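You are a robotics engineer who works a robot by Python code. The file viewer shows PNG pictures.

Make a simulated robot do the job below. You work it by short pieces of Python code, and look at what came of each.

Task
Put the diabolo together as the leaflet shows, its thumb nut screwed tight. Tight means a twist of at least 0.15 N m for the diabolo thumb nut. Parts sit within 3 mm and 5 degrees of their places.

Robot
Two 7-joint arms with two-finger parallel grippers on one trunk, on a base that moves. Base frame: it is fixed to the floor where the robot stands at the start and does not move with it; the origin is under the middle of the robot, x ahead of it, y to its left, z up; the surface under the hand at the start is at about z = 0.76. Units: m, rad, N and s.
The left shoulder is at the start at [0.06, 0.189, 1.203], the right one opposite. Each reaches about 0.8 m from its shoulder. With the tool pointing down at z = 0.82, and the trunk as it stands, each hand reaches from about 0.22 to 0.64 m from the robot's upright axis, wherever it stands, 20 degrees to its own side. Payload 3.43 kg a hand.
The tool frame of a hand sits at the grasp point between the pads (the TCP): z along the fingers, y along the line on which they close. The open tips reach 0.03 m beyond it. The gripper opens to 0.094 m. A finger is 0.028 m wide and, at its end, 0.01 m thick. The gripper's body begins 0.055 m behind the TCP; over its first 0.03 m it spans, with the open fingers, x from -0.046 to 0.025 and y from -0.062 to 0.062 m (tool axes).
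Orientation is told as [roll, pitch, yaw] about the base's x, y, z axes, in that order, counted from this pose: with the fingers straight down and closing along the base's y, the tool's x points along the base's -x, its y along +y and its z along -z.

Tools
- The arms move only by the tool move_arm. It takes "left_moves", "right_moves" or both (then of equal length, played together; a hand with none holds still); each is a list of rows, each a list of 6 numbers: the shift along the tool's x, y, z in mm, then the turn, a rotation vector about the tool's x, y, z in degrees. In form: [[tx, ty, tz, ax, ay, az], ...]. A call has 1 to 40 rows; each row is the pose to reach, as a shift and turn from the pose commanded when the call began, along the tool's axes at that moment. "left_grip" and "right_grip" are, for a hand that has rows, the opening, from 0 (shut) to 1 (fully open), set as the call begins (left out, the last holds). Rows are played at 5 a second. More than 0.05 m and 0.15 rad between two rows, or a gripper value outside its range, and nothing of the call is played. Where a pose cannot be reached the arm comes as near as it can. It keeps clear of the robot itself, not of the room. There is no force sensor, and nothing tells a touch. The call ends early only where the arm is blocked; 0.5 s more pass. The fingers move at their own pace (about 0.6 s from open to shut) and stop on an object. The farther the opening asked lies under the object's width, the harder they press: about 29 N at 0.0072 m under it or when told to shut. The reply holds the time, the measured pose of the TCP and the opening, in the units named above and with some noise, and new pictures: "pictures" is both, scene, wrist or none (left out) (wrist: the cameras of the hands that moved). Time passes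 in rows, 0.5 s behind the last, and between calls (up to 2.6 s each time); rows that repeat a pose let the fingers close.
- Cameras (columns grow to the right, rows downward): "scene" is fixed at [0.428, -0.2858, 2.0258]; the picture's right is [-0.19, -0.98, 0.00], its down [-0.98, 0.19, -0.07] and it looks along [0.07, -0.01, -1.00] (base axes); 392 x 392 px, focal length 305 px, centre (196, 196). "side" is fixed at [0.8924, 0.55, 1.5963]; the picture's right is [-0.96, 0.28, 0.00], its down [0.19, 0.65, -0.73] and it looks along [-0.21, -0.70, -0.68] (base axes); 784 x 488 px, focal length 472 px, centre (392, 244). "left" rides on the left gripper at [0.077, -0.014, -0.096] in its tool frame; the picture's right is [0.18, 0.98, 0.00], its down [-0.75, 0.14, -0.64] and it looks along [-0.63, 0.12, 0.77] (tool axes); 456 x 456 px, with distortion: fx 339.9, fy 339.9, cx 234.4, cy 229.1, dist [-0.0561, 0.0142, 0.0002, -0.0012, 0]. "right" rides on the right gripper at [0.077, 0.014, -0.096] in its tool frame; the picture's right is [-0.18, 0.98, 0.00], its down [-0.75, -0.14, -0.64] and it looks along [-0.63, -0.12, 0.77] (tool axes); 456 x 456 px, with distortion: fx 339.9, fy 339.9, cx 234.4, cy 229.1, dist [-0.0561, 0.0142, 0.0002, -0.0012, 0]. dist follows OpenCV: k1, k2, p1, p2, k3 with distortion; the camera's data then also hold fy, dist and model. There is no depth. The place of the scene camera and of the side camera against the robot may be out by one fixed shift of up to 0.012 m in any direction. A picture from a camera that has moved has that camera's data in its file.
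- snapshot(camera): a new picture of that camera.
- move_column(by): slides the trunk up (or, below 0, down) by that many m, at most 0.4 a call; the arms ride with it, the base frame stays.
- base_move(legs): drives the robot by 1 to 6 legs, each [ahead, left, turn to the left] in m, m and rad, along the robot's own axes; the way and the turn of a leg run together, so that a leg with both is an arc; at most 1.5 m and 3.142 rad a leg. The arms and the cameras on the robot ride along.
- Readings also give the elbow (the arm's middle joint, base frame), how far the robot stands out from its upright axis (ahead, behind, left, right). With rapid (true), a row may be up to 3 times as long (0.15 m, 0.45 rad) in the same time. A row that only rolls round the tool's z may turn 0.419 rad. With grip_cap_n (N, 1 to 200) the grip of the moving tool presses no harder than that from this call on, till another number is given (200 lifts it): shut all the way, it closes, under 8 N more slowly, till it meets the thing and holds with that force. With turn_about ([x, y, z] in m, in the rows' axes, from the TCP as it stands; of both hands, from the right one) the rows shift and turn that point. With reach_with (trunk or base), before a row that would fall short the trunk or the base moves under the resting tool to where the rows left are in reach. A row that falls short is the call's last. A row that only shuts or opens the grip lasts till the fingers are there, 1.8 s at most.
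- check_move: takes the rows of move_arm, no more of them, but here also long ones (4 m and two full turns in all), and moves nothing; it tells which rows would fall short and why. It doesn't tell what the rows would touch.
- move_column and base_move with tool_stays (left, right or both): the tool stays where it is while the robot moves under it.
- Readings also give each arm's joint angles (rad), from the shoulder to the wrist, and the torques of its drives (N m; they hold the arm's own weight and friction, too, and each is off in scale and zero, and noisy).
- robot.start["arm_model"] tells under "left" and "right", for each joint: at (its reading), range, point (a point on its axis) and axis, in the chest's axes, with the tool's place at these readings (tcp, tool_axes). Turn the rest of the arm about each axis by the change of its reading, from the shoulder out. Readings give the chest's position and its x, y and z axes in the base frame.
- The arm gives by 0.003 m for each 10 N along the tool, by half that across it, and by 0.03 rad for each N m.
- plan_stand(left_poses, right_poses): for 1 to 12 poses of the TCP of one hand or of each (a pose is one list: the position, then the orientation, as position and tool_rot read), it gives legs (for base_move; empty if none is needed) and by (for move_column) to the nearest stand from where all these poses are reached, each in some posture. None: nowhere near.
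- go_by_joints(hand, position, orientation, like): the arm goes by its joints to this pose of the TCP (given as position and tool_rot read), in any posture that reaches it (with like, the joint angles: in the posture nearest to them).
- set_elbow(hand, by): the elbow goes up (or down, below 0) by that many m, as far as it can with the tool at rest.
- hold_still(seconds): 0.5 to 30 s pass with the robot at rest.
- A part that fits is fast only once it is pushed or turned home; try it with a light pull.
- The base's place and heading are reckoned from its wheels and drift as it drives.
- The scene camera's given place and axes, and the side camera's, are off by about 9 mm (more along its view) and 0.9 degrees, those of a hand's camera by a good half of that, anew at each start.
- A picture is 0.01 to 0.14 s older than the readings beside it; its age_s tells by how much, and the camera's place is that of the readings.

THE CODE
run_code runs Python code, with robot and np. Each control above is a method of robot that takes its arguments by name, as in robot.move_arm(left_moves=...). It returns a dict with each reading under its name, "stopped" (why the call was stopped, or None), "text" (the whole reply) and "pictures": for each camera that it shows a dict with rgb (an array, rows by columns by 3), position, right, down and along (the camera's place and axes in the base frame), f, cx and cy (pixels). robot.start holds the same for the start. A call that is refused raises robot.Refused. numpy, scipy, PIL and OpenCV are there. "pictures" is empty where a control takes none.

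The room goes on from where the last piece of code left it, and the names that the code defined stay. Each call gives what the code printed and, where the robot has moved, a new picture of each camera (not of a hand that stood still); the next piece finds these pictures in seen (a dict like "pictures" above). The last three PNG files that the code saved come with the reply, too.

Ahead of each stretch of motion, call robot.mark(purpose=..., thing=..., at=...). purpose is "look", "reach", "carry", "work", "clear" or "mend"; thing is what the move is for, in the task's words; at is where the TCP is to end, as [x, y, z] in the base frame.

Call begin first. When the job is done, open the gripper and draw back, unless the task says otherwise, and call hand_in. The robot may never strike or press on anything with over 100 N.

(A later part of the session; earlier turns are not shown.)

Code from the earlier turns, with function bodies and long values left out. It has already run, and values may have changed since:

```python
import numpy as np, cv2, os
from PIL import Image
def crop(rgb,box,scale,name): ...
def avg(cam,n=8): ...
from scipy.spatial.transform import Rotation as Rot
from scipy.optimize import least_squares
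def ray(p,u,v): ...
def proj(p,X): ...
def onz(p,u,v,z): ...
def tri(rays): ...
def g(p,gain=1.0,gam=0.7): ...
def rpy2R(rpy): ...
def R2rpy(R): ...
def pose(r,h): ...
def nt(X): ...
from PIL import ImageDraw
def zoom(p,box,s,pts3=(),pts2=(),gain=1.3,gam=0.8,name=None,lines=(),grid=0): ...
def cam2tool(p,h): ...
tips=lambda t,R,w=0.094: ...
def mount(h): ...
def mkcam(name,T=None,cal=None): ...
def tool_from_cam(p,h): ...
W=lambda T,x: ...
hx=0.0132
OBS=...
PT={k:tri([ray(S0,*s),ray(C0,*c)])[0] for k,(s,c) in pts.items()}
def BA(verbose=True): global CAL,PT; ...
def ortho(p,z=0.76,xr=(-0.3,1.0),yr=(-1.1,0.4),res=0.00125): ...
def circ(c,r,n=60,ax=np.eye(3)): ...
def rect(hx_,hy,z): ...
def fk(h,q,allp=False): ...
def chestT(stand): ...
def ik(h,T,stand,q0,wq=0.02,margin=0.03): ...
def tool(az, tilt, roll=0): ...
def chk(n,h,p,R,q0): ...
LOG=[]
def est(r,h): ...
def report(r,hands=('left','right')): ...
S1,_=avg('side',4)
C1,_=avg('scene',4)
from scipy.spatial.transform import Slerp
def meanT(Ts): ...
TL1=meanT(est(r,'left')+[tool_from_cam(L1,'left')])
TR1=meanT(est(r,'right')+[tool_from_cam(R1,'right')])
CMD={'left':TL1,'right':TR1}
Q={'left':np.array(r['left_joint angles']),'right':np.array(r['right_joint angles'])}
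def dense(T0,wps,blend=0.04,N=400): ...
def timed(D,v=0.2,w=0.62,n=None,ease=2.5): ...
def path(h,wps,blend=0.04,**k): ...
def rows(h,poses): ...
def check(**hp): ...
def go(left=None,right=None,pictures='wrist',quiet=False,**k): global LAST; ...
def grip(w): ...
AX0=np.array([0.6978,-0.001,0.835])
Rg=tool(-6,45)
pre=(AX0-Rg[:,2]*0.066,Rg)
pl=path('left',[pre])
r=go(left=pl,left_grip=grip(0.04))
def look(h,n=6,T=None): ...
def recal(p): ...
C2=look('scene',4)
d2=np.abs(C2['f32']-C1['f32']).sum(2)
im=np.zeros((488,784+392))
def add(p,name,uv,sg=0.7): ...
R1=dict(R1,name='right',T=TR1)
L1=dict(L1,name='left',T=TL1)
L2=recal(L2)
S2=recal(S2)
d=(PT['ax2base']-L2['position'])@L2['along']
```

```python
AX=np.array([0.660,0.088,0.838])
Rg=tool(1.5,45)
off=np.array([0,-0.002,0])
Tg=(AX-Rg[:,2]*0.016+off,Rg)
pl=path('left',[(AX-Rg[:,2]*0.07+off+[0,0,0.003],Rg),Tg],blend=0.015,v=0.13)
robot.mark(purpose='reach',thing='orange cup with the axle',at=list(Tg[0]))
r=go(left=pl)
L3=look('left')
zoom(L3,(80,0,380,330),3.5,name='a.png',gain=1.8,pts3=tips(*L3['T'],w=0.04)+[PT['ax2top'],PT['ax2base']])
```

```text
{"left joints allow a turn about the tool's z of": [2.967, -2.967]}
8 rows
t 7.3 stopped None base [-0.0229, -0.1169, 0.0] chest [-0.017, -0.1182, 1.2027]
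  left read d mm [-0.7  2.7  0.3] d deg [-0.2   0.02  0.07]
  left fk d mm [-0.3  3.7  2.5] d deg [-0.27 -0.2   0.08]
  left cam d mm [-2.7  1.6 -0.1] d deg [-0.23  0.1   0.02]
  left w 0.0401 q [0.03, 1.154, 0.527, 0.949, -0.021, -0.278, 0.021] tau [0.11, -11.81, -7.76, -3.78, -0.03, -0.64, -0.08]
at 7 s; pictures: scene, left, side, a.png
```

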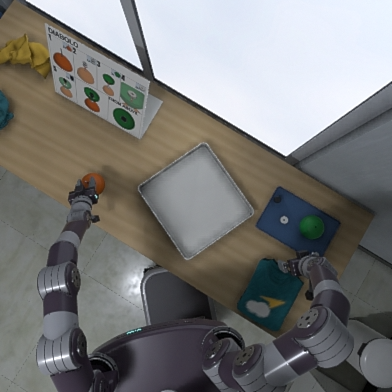

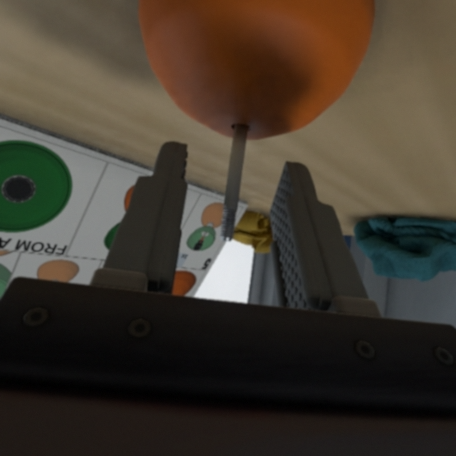

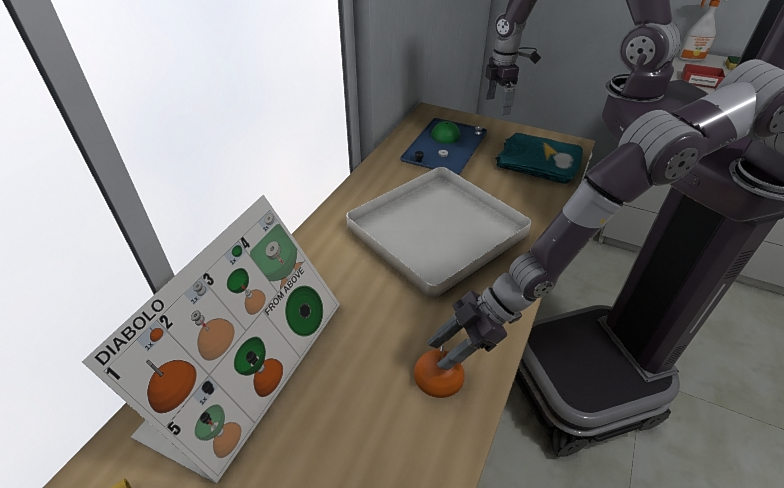

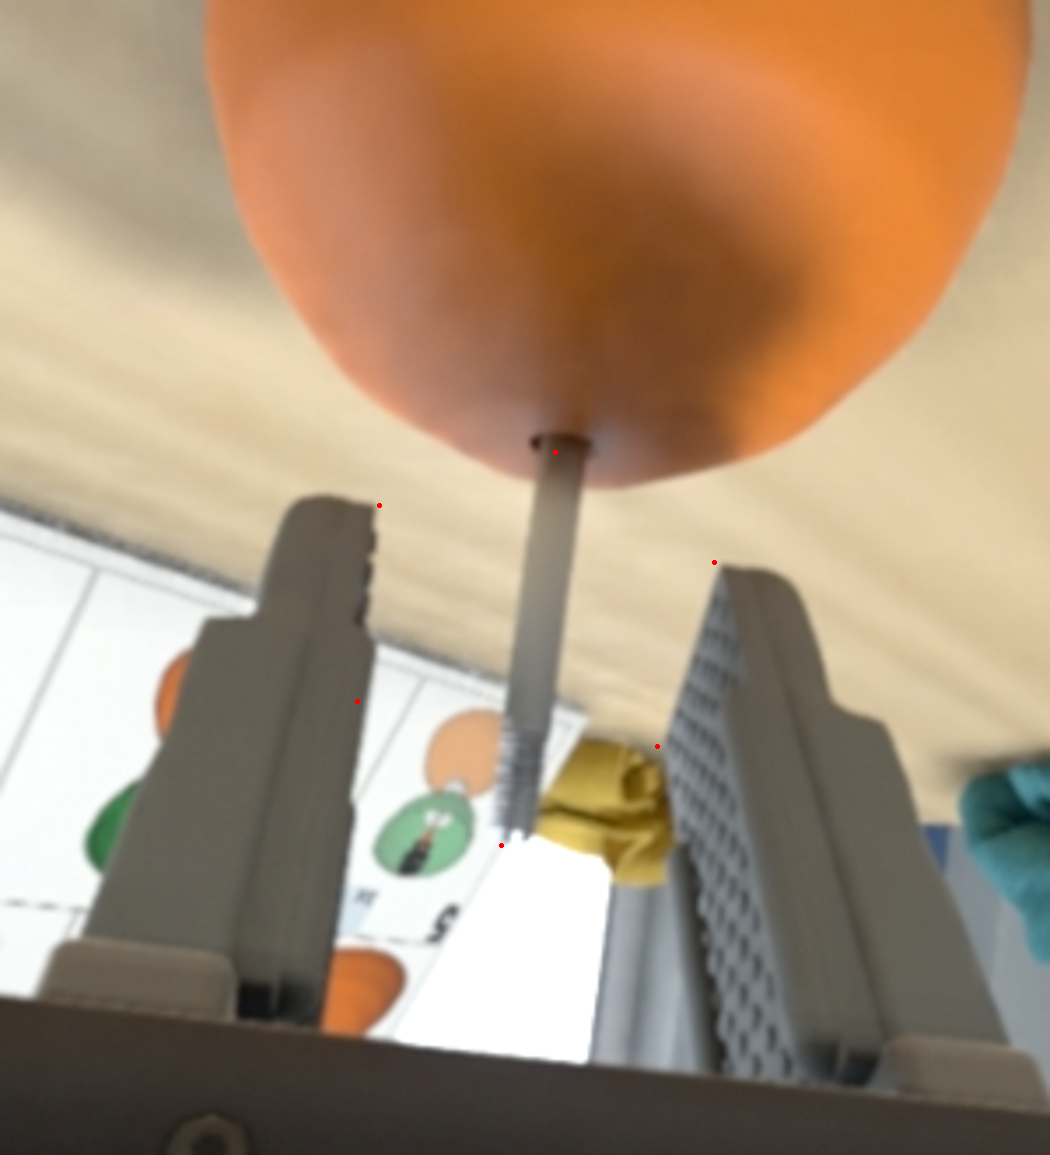

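```python
from scipy import ndimage as ndi
add(L3,'ax2top',(80+514/3.5,836/3.5),1.5); add(L3,'ax2base',(80+562/3.5,443/3.5),1.5)
s=BA(); print(PT['ax2top'],PT['ax2base'])
L3=recal(L3); L2=recal(L2); S2=recal(S2)
def contour(p,score,thr,seed,up=4):
    sc=cv2.resize(score.astype(np.float32),None,fx=up,fy=up,interpolation=cv2.INTER_CUBIC)
    lab,n=ndi.label(sc>thr); m=ndi.binary_fill_holes(lab==lab[int(seed[1]*up),int(seed[0]*up)])
    c=max(cv2.findContours(m.astype(np.uint8),cv2.RETR_EXTERNAL,cv2.CHAIN_APPROX_NONE)[0],key=len)[:,0,:]
    c=(c+0.5)/up; Hh,Ww=score.shape
    return c[(c[:,0]>1.5)&(c[:,1]>1.5)&(c[:,0]<Ww-1.5)&(c[:,1]<Hh-1.5)]
def oscore(p): a=p['f32']; return (a[...,0]-a[...,1])/(a[...,0]+a[...,1]+5)
import matplotlib; matplotlib.use('Agg'); import matplotlib.pyplot as plt
fig,ax=plt.subplots(figsize=(13,12))
cen=(PT['ax2top']+PT['ax2base'])/2
for p,seed,col in ((L3,(250,40),'r'),(L2,(400,40),'b'),(S2,(439,378),'g')):
    c=contour(p,oscore(p),0.2,seed)[::10]
    for u,v in c:
        o,d=ray(p,u,v); s_=np.linspace(0,1.2,6000); X=o+s_[:,None]*d
        rr=np.hypot(X[:,0]-cen[0],X[:,1]-cen[1]); k=rr<0.06
        ax.plot(rr[k]*1000,(X[k,2]-0.76)*1000,col,lw=0.3)
ax.set_xlim(0,56); ax.set_ylim(-4,52); ax.set_aspect('equal'); ax.set_xticks(range(0,56,2)); ax.set_yticks(range(-4,52,2)); ax.grid(alpha=.3); fig.tight_layout(); fig.savefig('a.png',dpi=85)
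```

```text
scene [  1.6917 -12.3721   4.8766] [0.5119 0.3324 0.3211]
side [  5.2497   1.2434 -11.1873] [0.1815 0.2893 0.0791]
left [ 0.8971 -0.0664 -1.4152] [ 0.0915  0.3389 -0.0555]
right [-2.6122  0.023   0.7571] [ 0.0268 -0.0272 -0.0077]
  res side [0.4055 0.2504 0.9944] [-0.2742 -1.4567]
  res left [0.0132 0.047  0.03  ] [-2.9978  0.8993]
  res side [ 0.68   -0.0169  0.8705] [0.7426 1.4809]
[0.6607 0.089  0.8552] [0.6602 0.0885 0.8075]
Traceback (most recent call last):
  File "code20", line 13, in <module>
    import matplotlib; matplotlib.use('Agg'); import matplotlib.pyplot as plt
    ^^^^^^^^^^^^^^^^^
ModuleNotFoundError: No module named 'matplotlib'
at 7 s; pictures: none, as the robot has not moved
```

```python
def envelope(views,cen,name,z0=0.76):
    k_=20; im=Image.new('RGB',(58*k_,58*k_),'white'); dr=ImageDraw.Draw(im)
    T=lambda r,z:(r*k_,(53-z)*k_)
    for x in range(0,58,2):
        dr.line([T(x,-5),T(x,53)],fill=(220,220,220)); dr.text(T(x+.1,-4),str(x),fill='black')
        dr.line([T(0,x-4),T(58,x-4)],fill=(220,220,220)); dr.text(T(0.2,x-4),str(x-4),fill='black')
    for p,c,col in views:
        for u,v in c:
            o,d=ray(p,u,v); s_=np.linspace(0,1.2,3000); X=o+s_[:,None]*d
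            rr=np.hypot(X[:,0]-cen[0],X[:,1]-cen[1]); k=rr<0.06
            if k.sum()>1: dr.line([T(a*1000,(b-z0)*1000) for a,b in zip(rr[k],X[k,2])],fill=col)
    im.save(name)
cen=(PT['ax2top']+PT['ax2base'])/2
envelope([(p,contour(p,oscore(p),0.2,seed)[::12],col) for p,seed,col in ((L3,(250,40),'red'),(L2,(400,40),'blue'),(S2,(439,378),'green'))],cen,'a.png')
```

```text
at 7 s; pictures: a.png
```

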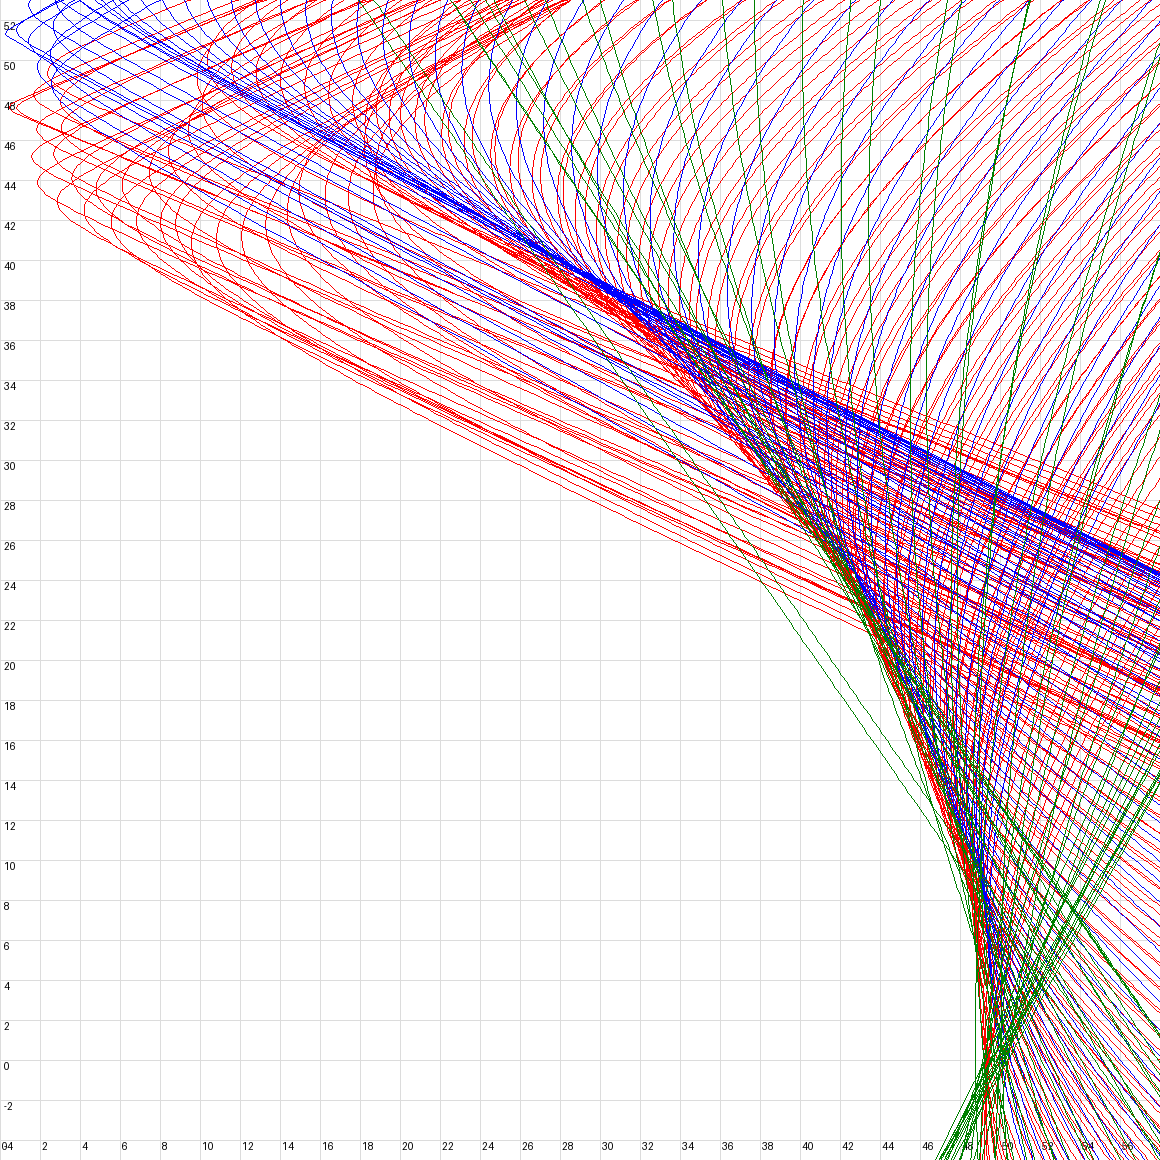

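```python
robot.mark(purpose='reach',thing='orange cup with the axle',at=list(CMD['left'][0]))
r=go(left=[CMD['left']],left_grip=0.0)
L4=look('left',3)
zoom(L4,(80,0,380,330),3,name='a.png',gain=1.8)
```

```text
{"left joints allow a turn about the tool's z of": [2.967, -2.967]}
1 rows
t 7.9 stopped None base [-0.0229, -0.1169, 0.0] chest [-0.0171, -0.1183, 1.2027]
  left read d mm [-0.6  1.6 -0.5] d deg [-0.2   0.02  0.07]
  left fk d mm [-0.5  2.6  2.1] d deg [-0.3  -0.21  0.08]
  left cam d mm [-2.6  1.6  0.9] d deg [-0.23  0.04  0.11]
  left w 0.0053 q [0.028, 1.155, 0.527, 0.949, -0.017, -0.279, 0.019] tau [1.19, -11.23, -7.59, -3.64, -0.15, -0.46, -0.07]
at 8 s; pictures: scene, left, side, a.png
```

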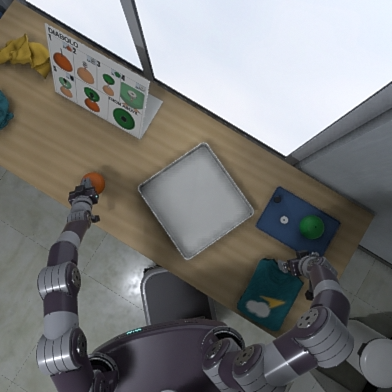

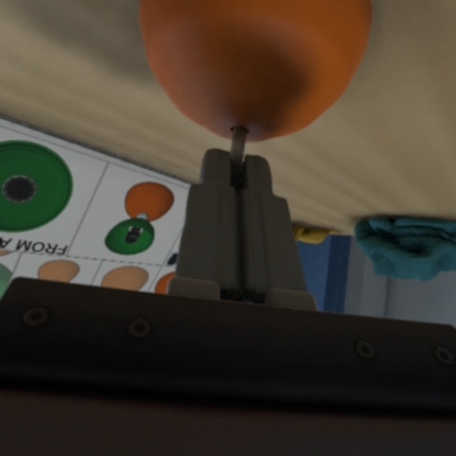

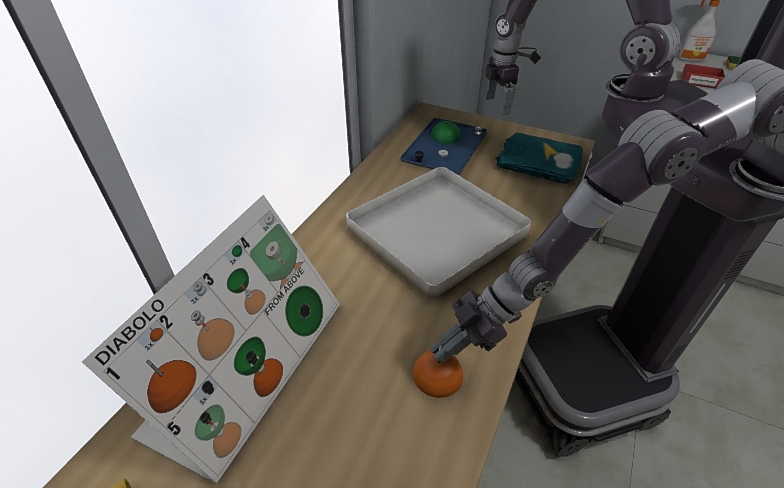

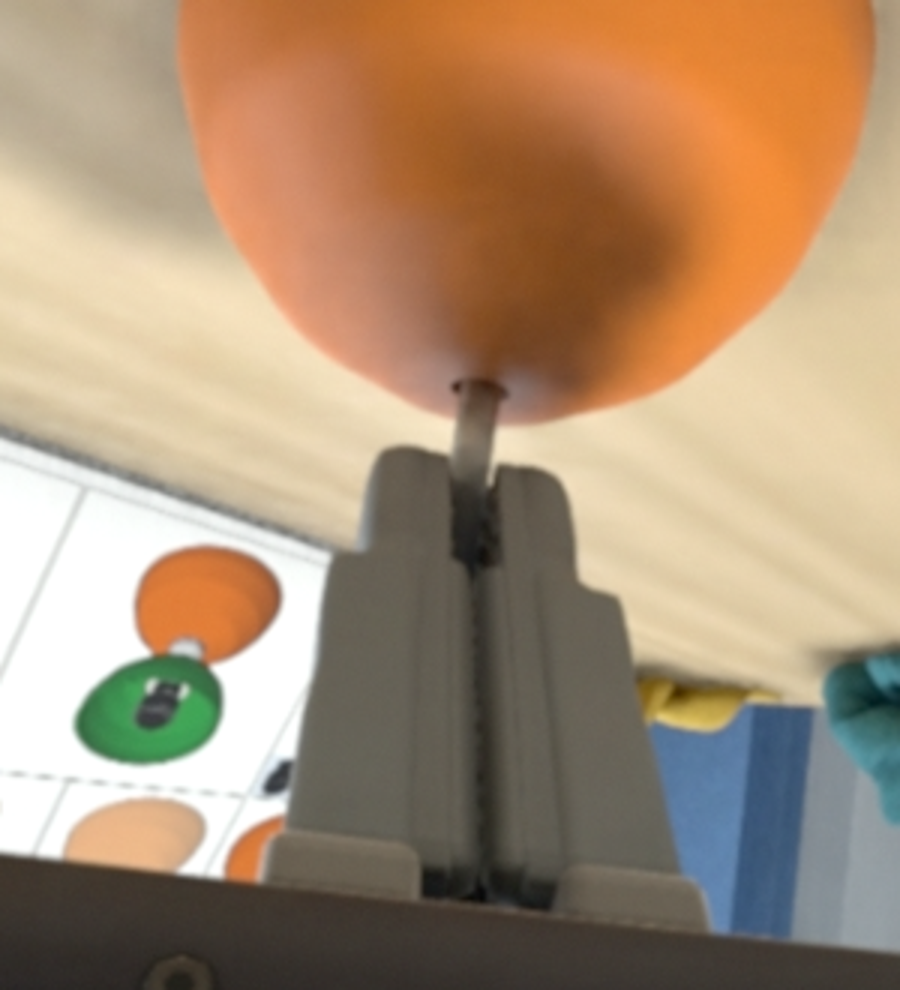

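```python
t0,Rg=CMD['left']
Rp=tool(-16,45)
AXp=np.array([0.485,-0.058,0.838])
Tp=(AXp-Rp[:,2]*0.016+off+[0,0,0.001],Rp)
up=np.array([0,0,0.03])
pl=path('left',[(t0+up,Rg),(Tp[0]+up,Rp),Tp],blend=0.02,v=0.15,ease=3)
check(left=pl)
robot.mark(purpose='carry',thing='orange cup with the axle',at=list(Tp[0]))
r=go(left=pl)
L5=look('left',3)
zoom(L5,(80,0,380,330),3,name='a.png',gain=1.8)
```

```text
every row is in reach
{"left joints allow a turn about the tool's z of": [2.967, -2.967]}
13 rows
t 10.9 stopped None base [-0.0229, -0.1169, 0.0] chest [-0.0174, -0.1187, 1.2027]
  left read d mm [ 1.5  3.  -0.4] d deg [-0.08  0.17  0.24]
  left fk d mm [0.1 3.1 0.6] d deg [-0.07  0.15  0.08]
  left cam d mm [-0.2  0.1  0.7] d deg [-0.02  0.2   0.1 ]
  left w 0.0053 q [-0.283, 0.768, 0.911, 1.436, 0.002, -0.757, 0.003] tau [0.1, -9.73, -6.33, -2.08, -0.06, -0.66, -0.07]
at 11 s; pictures: scene, left, side, a.png
```

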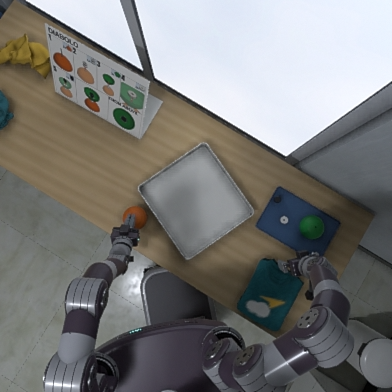

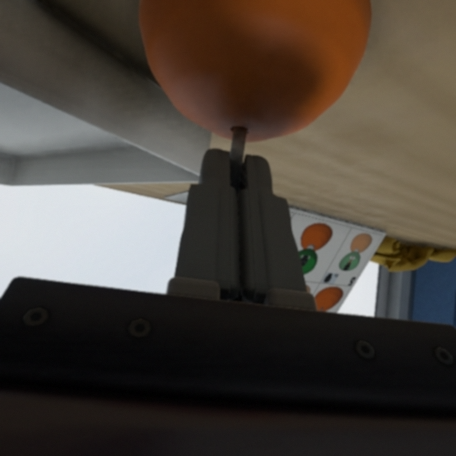

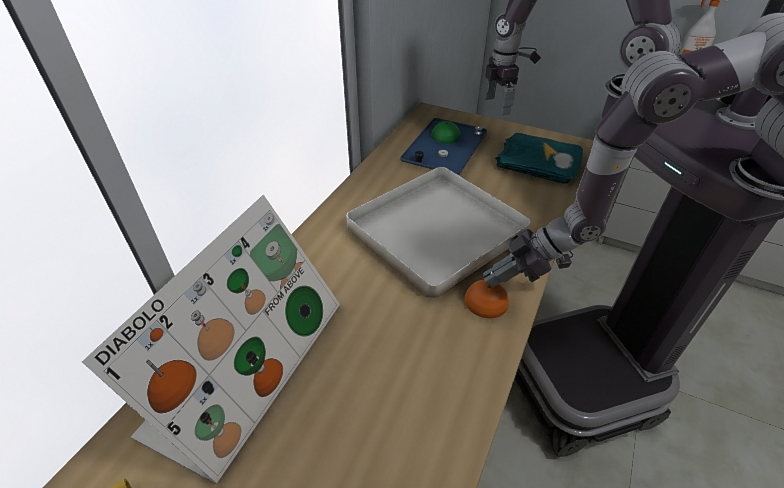

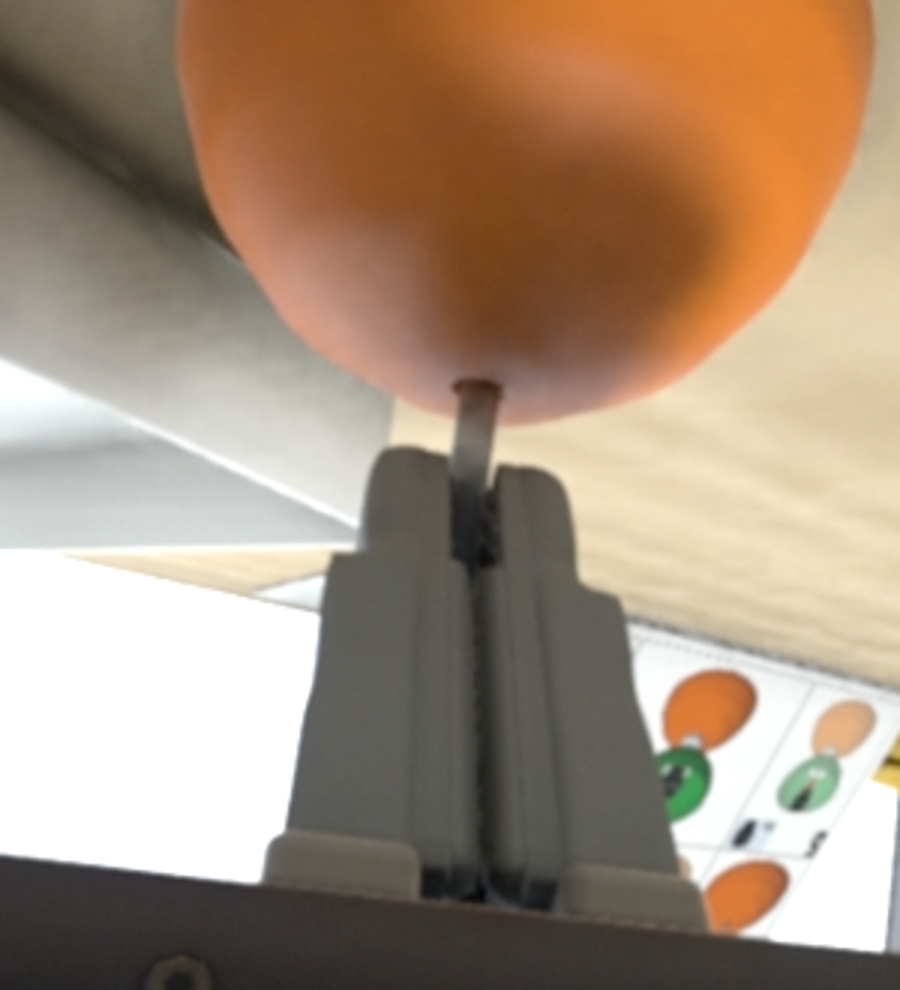

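```python
dvec=np.array([np.cos(np.radians(-16)),np.sin(np.radians(-16)),0])
Tb=(np.array([0.485,-0.06,0.862])-dvec*0.10,tool(-16,50))
pl=[CMD['left']]+path('left',[Tb],v=0.15)
robot.mark(purpose='clear',thing='orange cup with the axle',at=list(Tb[0]))
r=go(left=pl,left_grip=grip(0.045))
L6=look('left'); S6=look('side',6); C6=look('scene',6)
zoom(L6,(150,40,330,260),5,name='a.png',gain=1.8)
zoom(S6,(450,250,530,330),12,name='b.png')
R1=recal(dict(R1)); 
ortho(R1,z=0.768,xr=(0.14,0.52),yr=(-0.90,-0.52),res=0.00035).save('c.png')
```

```text
{"left joints allow a turn about the tool's z of": [2.967, -2.967]}
7 rows
t 12.9 stopped None base [-0.0229, -0.1169, 0.0] chest [-0.018, -0.1192, 1.2022]
  left read d mm [0.1 2.  0. ] d deg [ 0.1  -0.05  0.09]
  left fk d mm [-0.4  2.2 -0.4] d deg [ 0.1  -0.14  0.23]
  left cam d mm [-0.7  0.9  0.6] d deg [ 0.2  -0.04  0.16]
  left w 0.045 q [-0.291, 0.646, 1.131, 1.635, 0.014, -1.145, 0.002] tau [0.76, -6.99, -4.88, -0.4, -0.24, -0.68, -0.06]
at 13 s; pictures: scene, left, side, a.png, b.png, c.png
```

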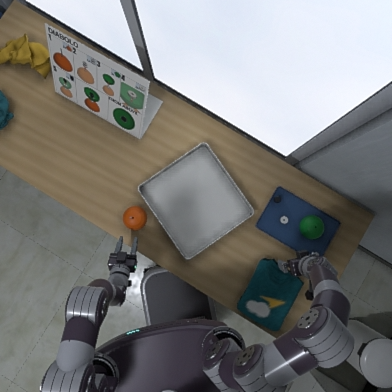

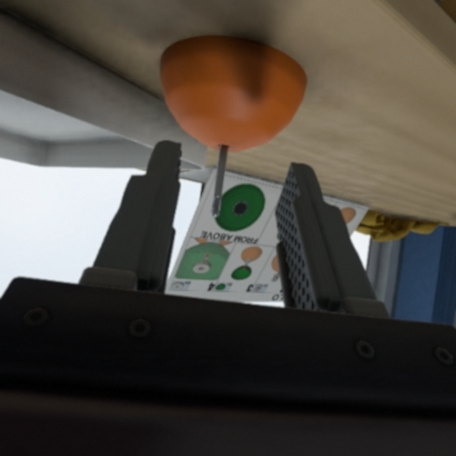

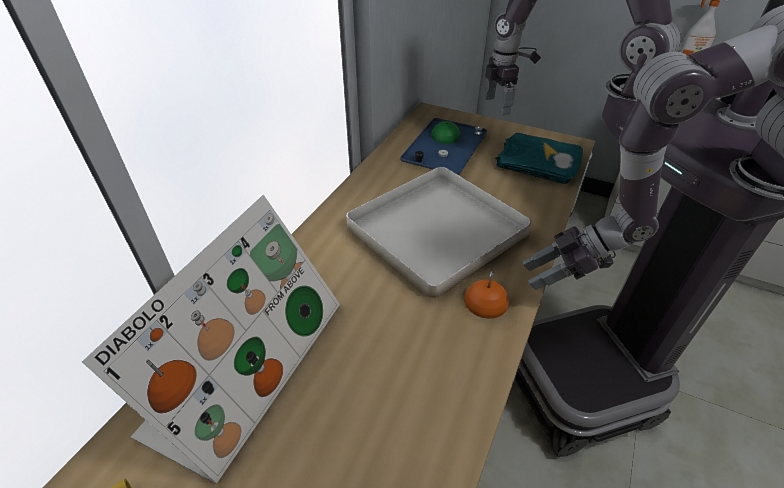

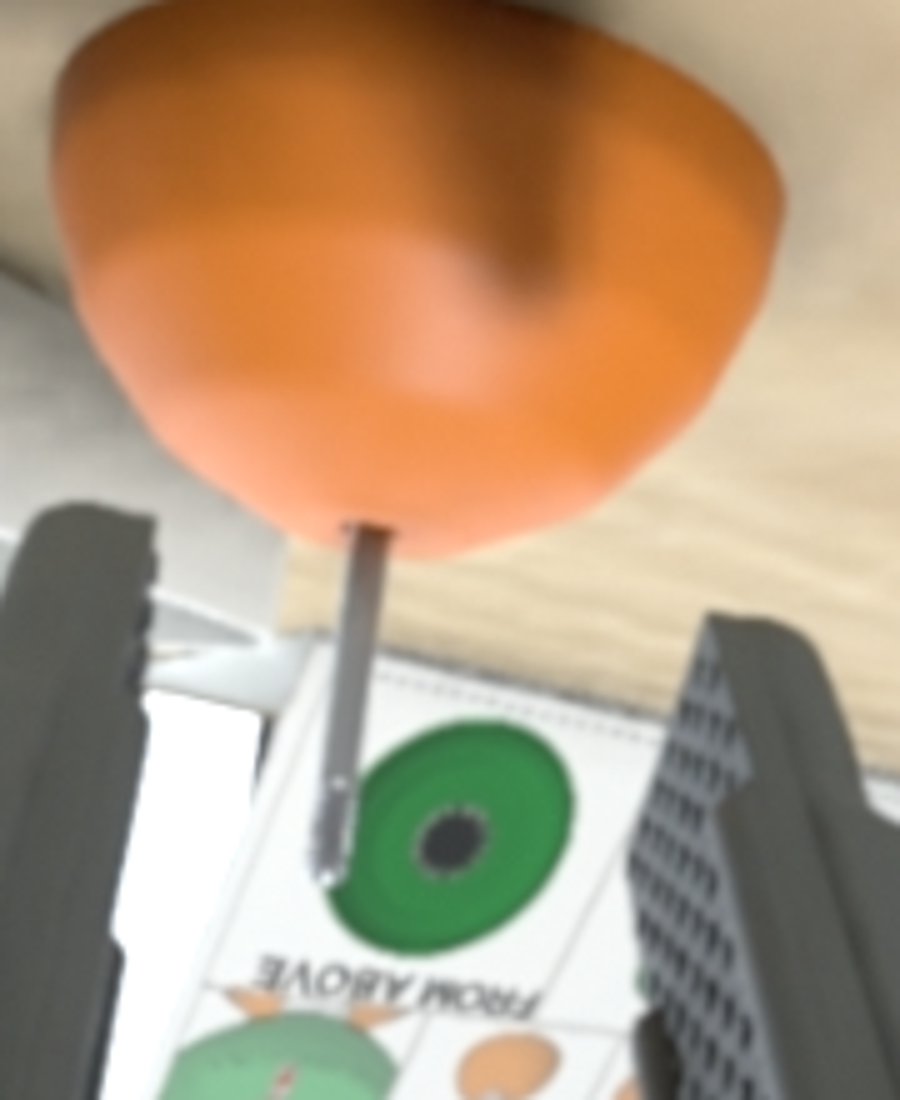

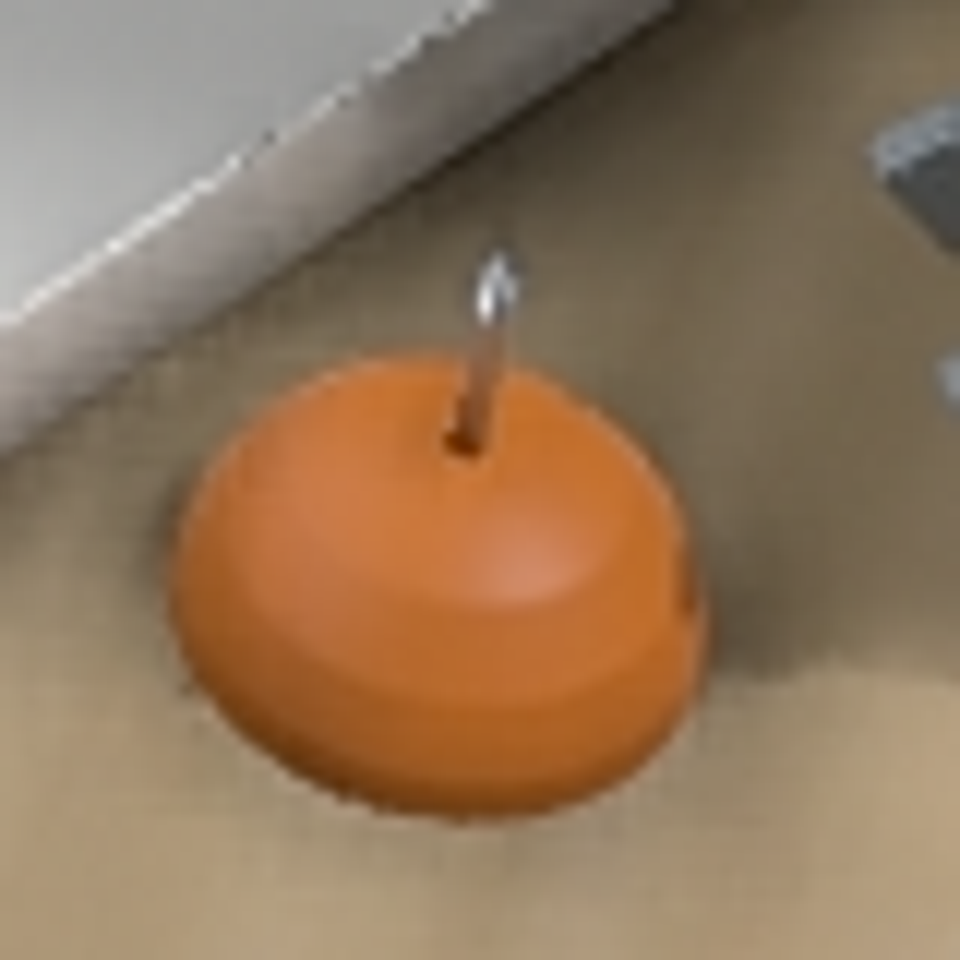

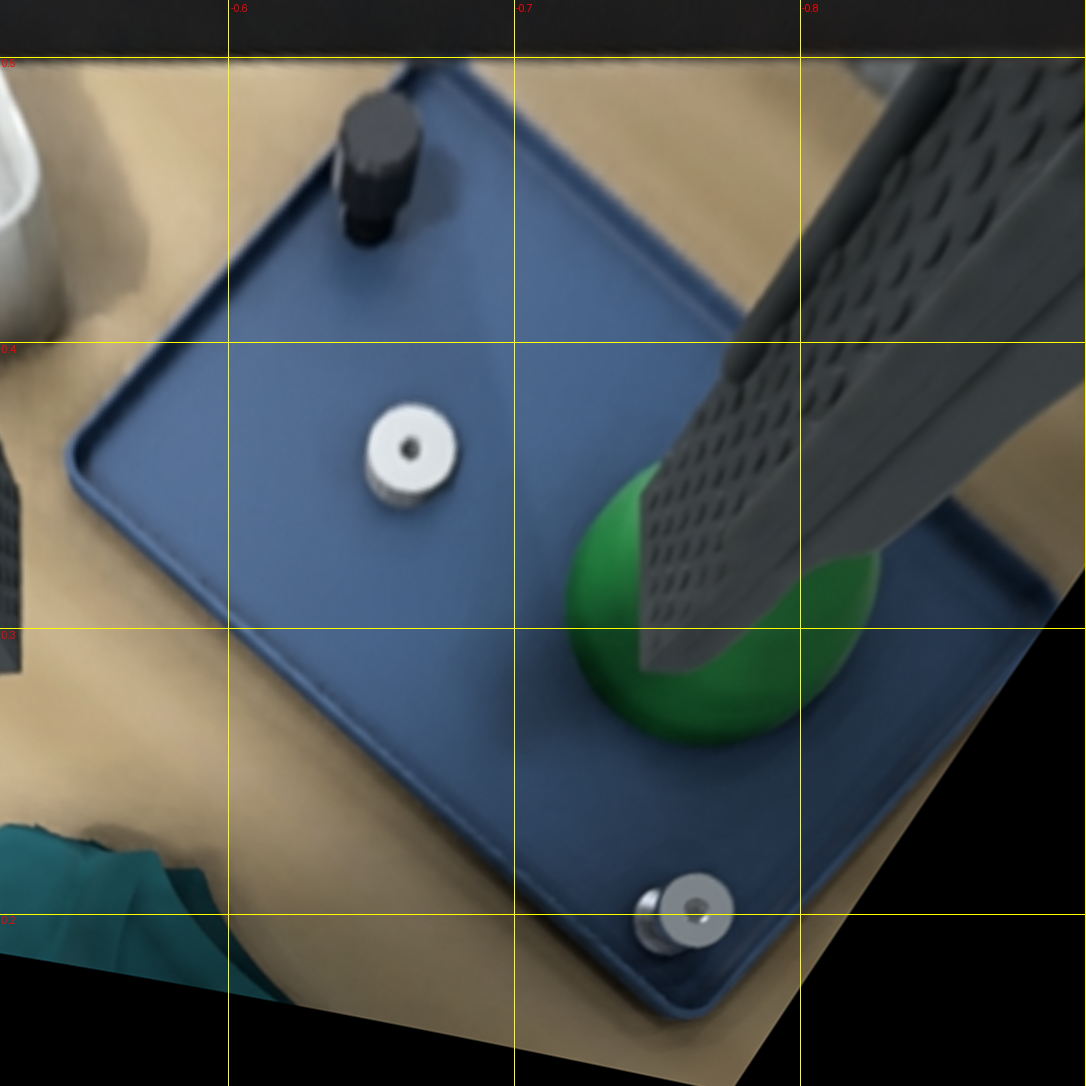

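```python
add(L6,'ax3top',(150+327/5,40+888/5),1.2); add(L6,'ax3base',(150+369/5,40+532/5),1.2)
add(S6,'ax3top',(450+499/12,250+265/12),0.4); add(S6,'ax3base',(450+463/12,250+440/12),0.4)
s=BA(False); print(PT['ax3top'],PT['ax3base'],PT['hub'])
Rh=tool(-43,0)
hub=PT['hub']
T1=(np.array([hub[0],hub[1],0.855]),Rh)
pl=path('right',[T1])
check(right=pl)
robot.mark(purpose='reach',thing='hub',at=[hub[0],hub[1],0.795])
r=go(right=pl,right_grip=grip(0.034))
R2=look('right')
zoom(R2,(150,0,380,230),5,name='a.png',gain=1.6,pts3=tips(*R2['T'],w=0.034)+[hub])
```

```text
[ 0.4912 -0.0587  0.8563] [ 0.4901 -0.06    0.8077] [ 0.1977 -0.7546  0.7848]
every row is in reach
{"right joints allow a turn about the tool's z of": [3.491, -2.443]}
9 rows
t 15.2 stopped None base [-0.0229, -0.1169, 0.0] chest [-0.0181, -0.1197, 1.2022]
  right read d mm [-0.2  2.5 -0.2] d deg [-0.28 -0.13 -0.09]
  right fk d mm [-0.3  2.5  2. ] d deg [-0.39 -0.22 -0.12]
  right cam d mm [1.5 2.7 2.2] d deg [-0.29 -0.11 -0.11]
  right w 0.0337 q [1.234, 1.045, 0.353, 1.196, 0.002, 0.539, -0.482] tau [-0.07, -16.16, -8.05, -3.33, -0.26, 0.1, 0.03]
at 15 s; pictures: scene, right, side, a.png
```

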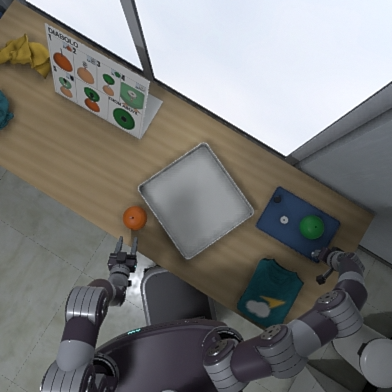

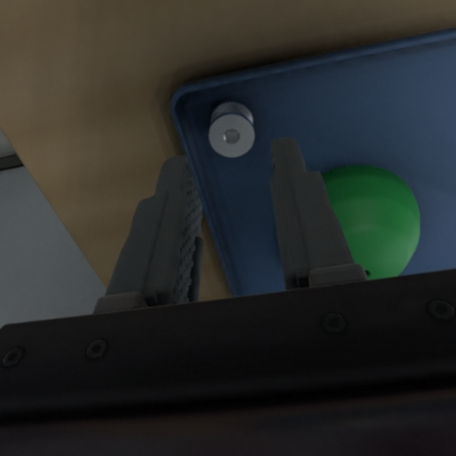

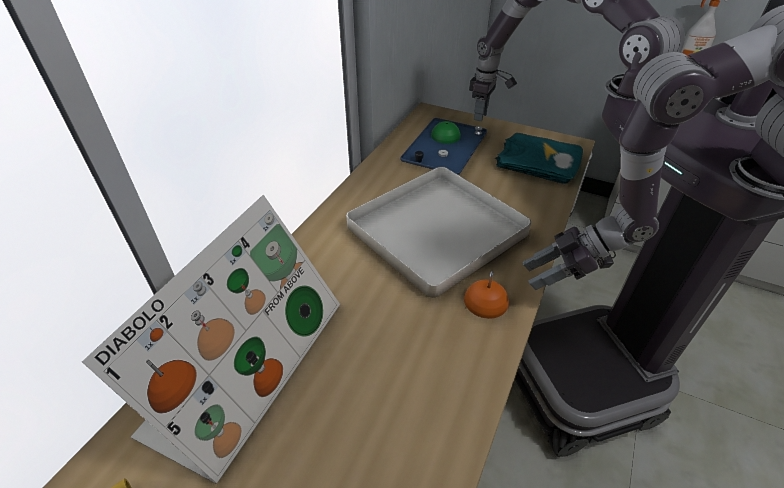

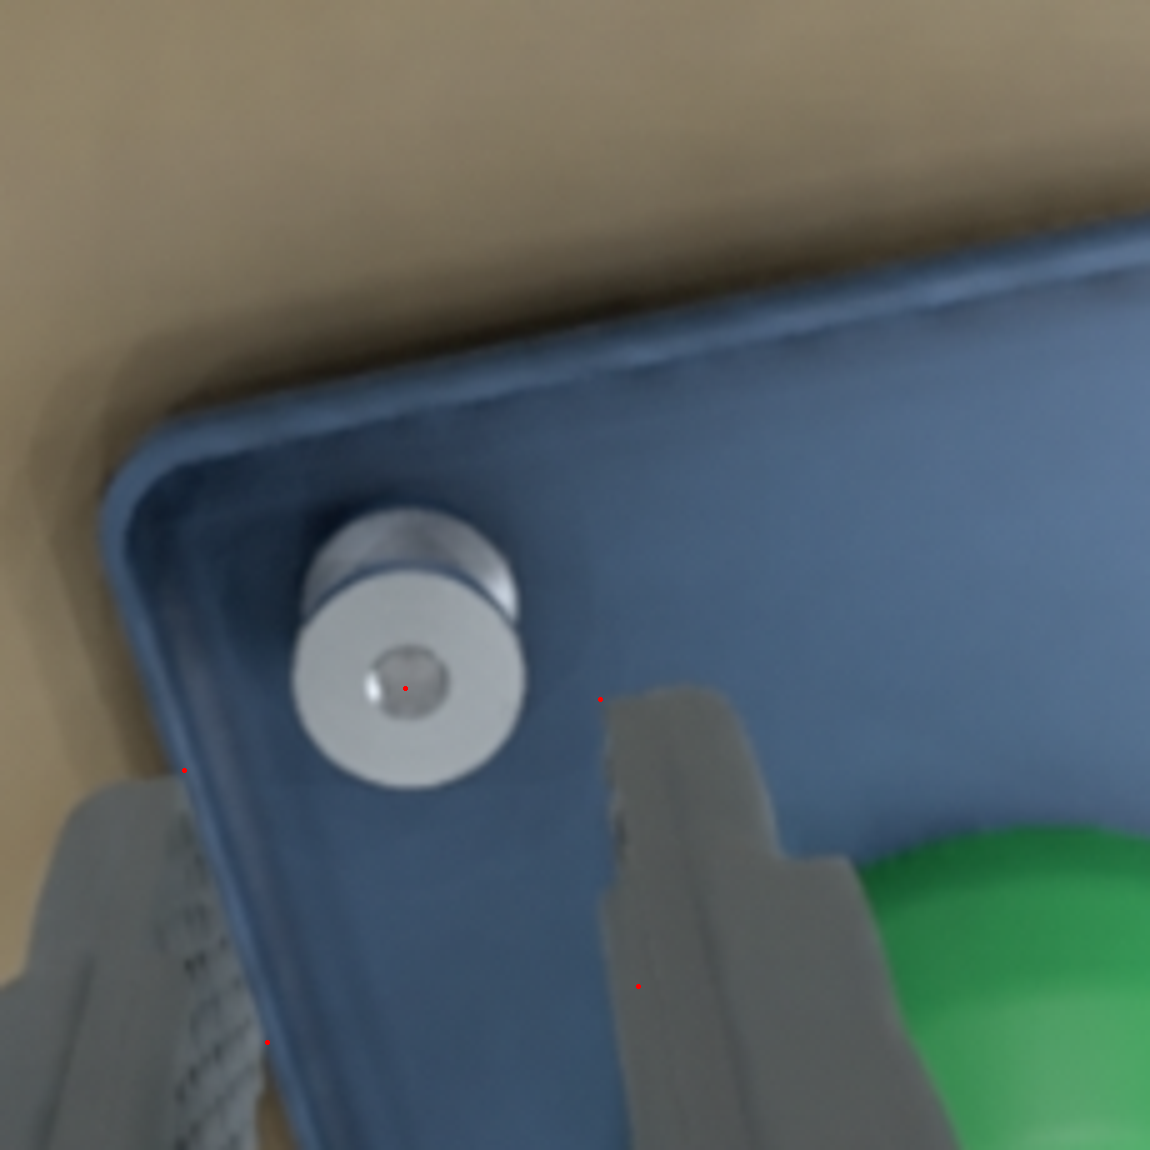

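```python
def sample(p,uv,ch=None):
    a=p['f32'] if ch is None else ch
    a=a if a.ndim==3 else a[...,None]
    return np.stack([ndi.map_coordinates(a[...,k],[uv[...,1]-.5,uv[...,0]-.5],order=3,mode='nearest') for k in range(a.shape[2])],-1)
def edges(p,c,r,ax=np.eye(3),arc=(0,360),n=60,win=3.0,ch=None,sign=0):
    a=np.radians(np.linspace(arc[0],arc[1],n,endpoint=False))
    F=lambda a,r:proj(p,np.array(c)+r*(np.outer(np.cos(a),ax[:,0])+np.outer(np.sin(a),ax[:,1])))
    uv=F(a,r); tg=F(a+.01,r)-F(a-.01,r); nn=np.stack([tg[:,1],-tg[:,0]],1); nn/=np.linalg.norm(nn,axis=1)[:,None]
    nn*=np.sign(((F(a,r*1.02)-uv)*nn).sum(1))[:,None]
    s_=np.arange(-win,win+.01,.1); I=sample(p,uv[:,None,:]+s_[None,:,None]*nn[:,None,:],ch)
    G=np.gradient(I,axis=1)
    G=np.linalg.norm(G,axis=2) if sign==0 else sign*G.sum(2)
    G=ndi.gaussian_filter1d(G,3,axis=1); k=G.argmax(1); ok=(k>1)&(k<len(s_)-2)
    return (uv+s_[k][:,None]*nn)[ok]
def plane_pts(p,E,c,nrm):
    out=[]
    for u,v in E:
        o,d=ray(p,u,v); out.append(o+d*((c-o)@nrm)/(d@nrm))
    return np.array(out)
def fitcirc(p,c,r,ax=np.eye(3),fix='z',it=2,**k):
    """fit a circle of known normal. fix='z': plane known, radius free; fix='r': radius known, height free; 'both'"""
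    c=np.array(c,float)
    for i in range(it):
        E=edges(p,c,r,ax,**k); rs=[ray(p,u,v) for u,v in E]; o=rs[0][0]; Dd=np.array([d for _,d in rs]); nrm=ax[:,2]
        def un(x): return c+ax@np.array([x[0],x[1],x[2] if fix=='r' else 0])/1000, r+(x[2]/1000 if fix=='z' else 0)
        def f(x):
            cc,rr=un(x); X=o+Dd*(((cc-o)@nrm)/(Dd@nrm))[:,None]
            return np.append((np.linalg.norm(X-cc,axis=1)-rr)*1000,1e-3*x[2])
        s=least_squares(f,np.zeros(3),loss='soft_l1',f_scale=0.15); c,r=un(s.x)
    return c,r,np.median(np.abs(s.fun)),E
for p in (R1,R2):
    p=recal(p); c,rr,e,E=fitcirc(p,PT['hub'],0.0125); print(c,rr,e,proj(p,c))
add(R2,'hub',proj(p,c)[0],1.0)
s=BA(); print(PT['hub'])
R2=recal(R2); c,rr,e,E=fitcirc(R2,PT['hub'],0.0125); print(c,rr,e)
c2,r2,e2,E2=fitcirc(R2,PT['hub'],0.004); print('hole',c2,r2,e2)
zoom(R2,(190,85,275,170),12,name='a.png',gain=1.6,pts2=list(E)+list(E2),lines=[circ(c-[0,0,h_],rr) for h_ in (0.02,0.024)])
ortho(R2,z=0.769,xr=(0.15,0.26),yr=(-0.81,-0.70),res=0.00012).save('b.png')
```

```text
[ 0.1983 -0.7543  0.7848] 0.012179695655145656 0.06709546134547884 [[57.4579 84.5995]]
[ 0.1977 -0.754   0.7848] 0.012067808413541476 0.04442564829444488 [[231.802  136.7413]]
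scene [  1.5292 -12.5359   4.5372] [0.5141 0.3178 0.3358]
side [  5.483    1.0367 -11.1889] [0.1779 0.3092 0.0759]
left [ 0.8139 -0.1813 -1.3742] [ 0.1096  0.39   -0.0569]
right [-2.6412 -0.1351  0.8348] [0.0223 0.0297 0.0266]
  res side [0.4055 0.2504 0.9944] [-0.273  -1.4197]
  res left [0.0132 0.047  0.03  ] [-2.9852  0.9549]
  res side [ 0.68   -0.0169  0.8705] [0.7209 1.5022]
[ 0.1977 -0.754   0.7851]
[ 0.1976 -0.7539  0.7851] 0.012041016093334585 0.04038353085510267
hole [ 0.1977 -0.7537  0.7851] 0.004175314909281953 0.05923838723760448
at 15 s; pictures: a.png, b.png
```

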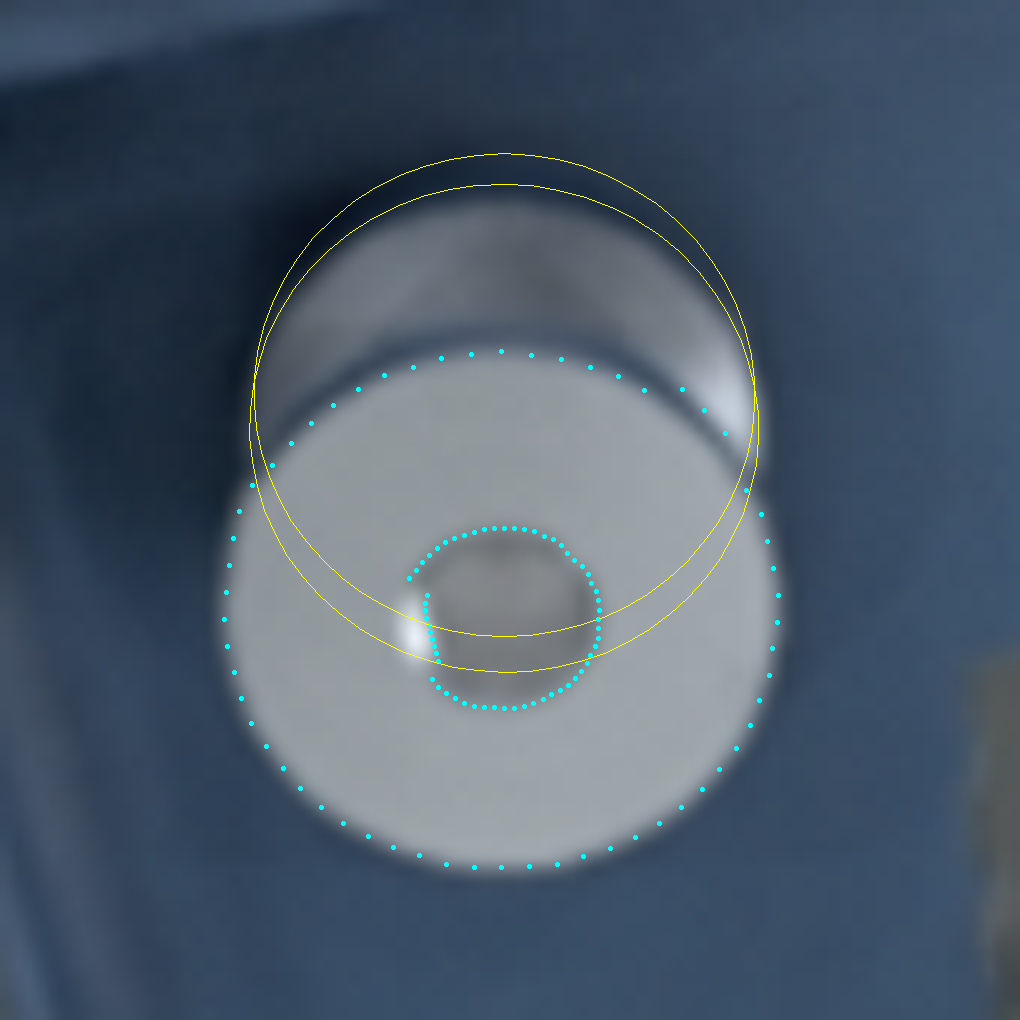

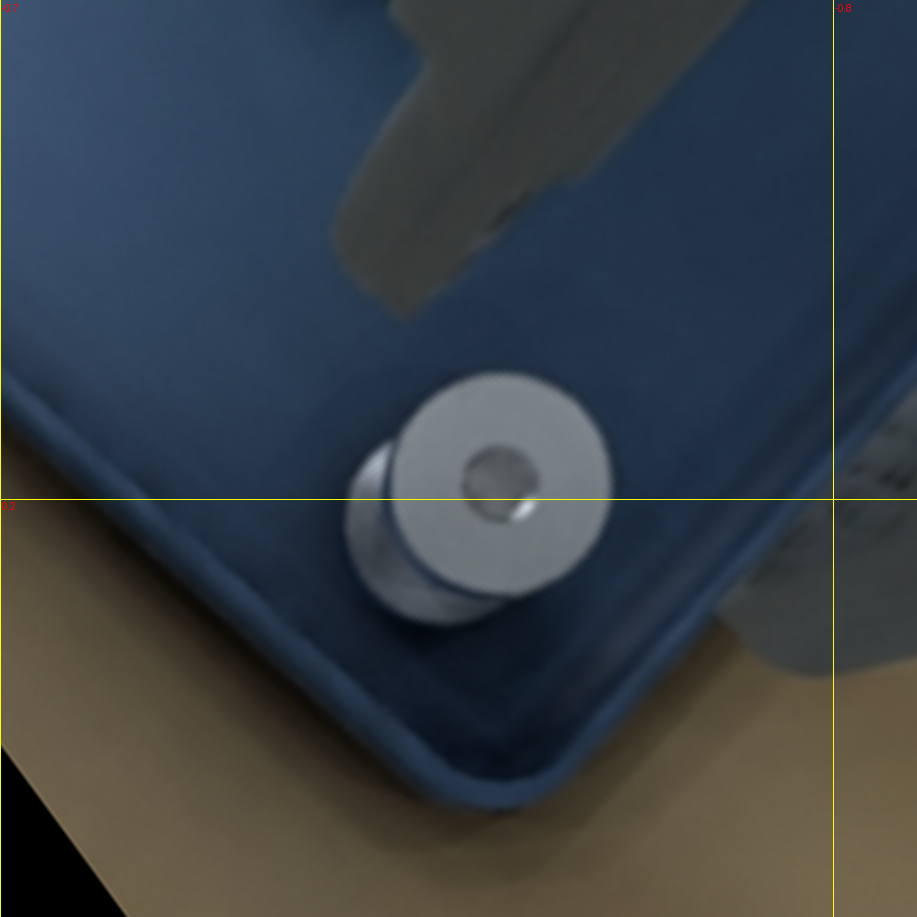

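```python
def aim(h,Tdes,Tnow,rot=True):
    dR=CMD[h][1]@Tnow[1].T if rot else np.eye(3)
    return (Tdes[0]+CMD[h][0]-Tnow[0],dR@Tdes[1])
hub=c.copy()
Tg=aim('right',(np.array([hub[0],hub[1],0.796]),Rh),R2['T'])
robot.mark(purpose='reach',thing='hub',at=list(Tg[0]))
r=go(right=path('right',[(Tg[0]+[0,0,0.03],Tg[1]),Tg],v=0.08,blend=0.01),right_grip=grip(0.030))
R3=look('right')
c3,rr,e,E=fitcirc(R3,hub,0.01205,fix='r',arc=(-110,20)); print(c3,e, R3['T'][1].T@(c3-R3['T'][0]))
c4,rr,e,E4=fitcirc(R3,hub,0.0042); print(c4,rr,e, R3['T'][1].T@(c4-R3['T'][0]))
zoom(R3,(150,100,330,280),6,name='a.png',gain=1.8,pts3=tips(*R3['T'],w=0.030)+[hub],pts2=list(E)+list(E4))
```

```text
{"right joints allow a turn about the tool's z of": [3.491, -2.443]}
7 rows
t 17.9 stopped None base [-0.0229, -0.1169, 0.0] chest [-0.0189, -0.119, 1.2024]
  right read d mm [-0.3  2.9  1.5] d deg [ 0.04 -0.02 -0.25]
  right fk d mm [-0.9  4.6  2.6] d deg [-0.1  -0.04 -0.15]
  right cam d mm [1.5 2.9 3.8] d deg [-0.03 -0.06 -0.09]
  right w 0.0295 q [1.234, 1.236, 0.333, 1.054, -0.002, 0.522, -0.48] tau [-0.11, -16.38, -7.98, -3.27, -0.25, 0.26, 0.05]
[ 0.1984 -0.7538  0.7838] 0.03909544073085573 [-0.0013  0.0001  0.0134]
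[ 0.1978 -0.7529  0.7851] 0.004195408822839207 0.025124795177940487 [-0.0003  0.0002  0.0122]
at 18 s; pictures: scene, right, side, a.png
```

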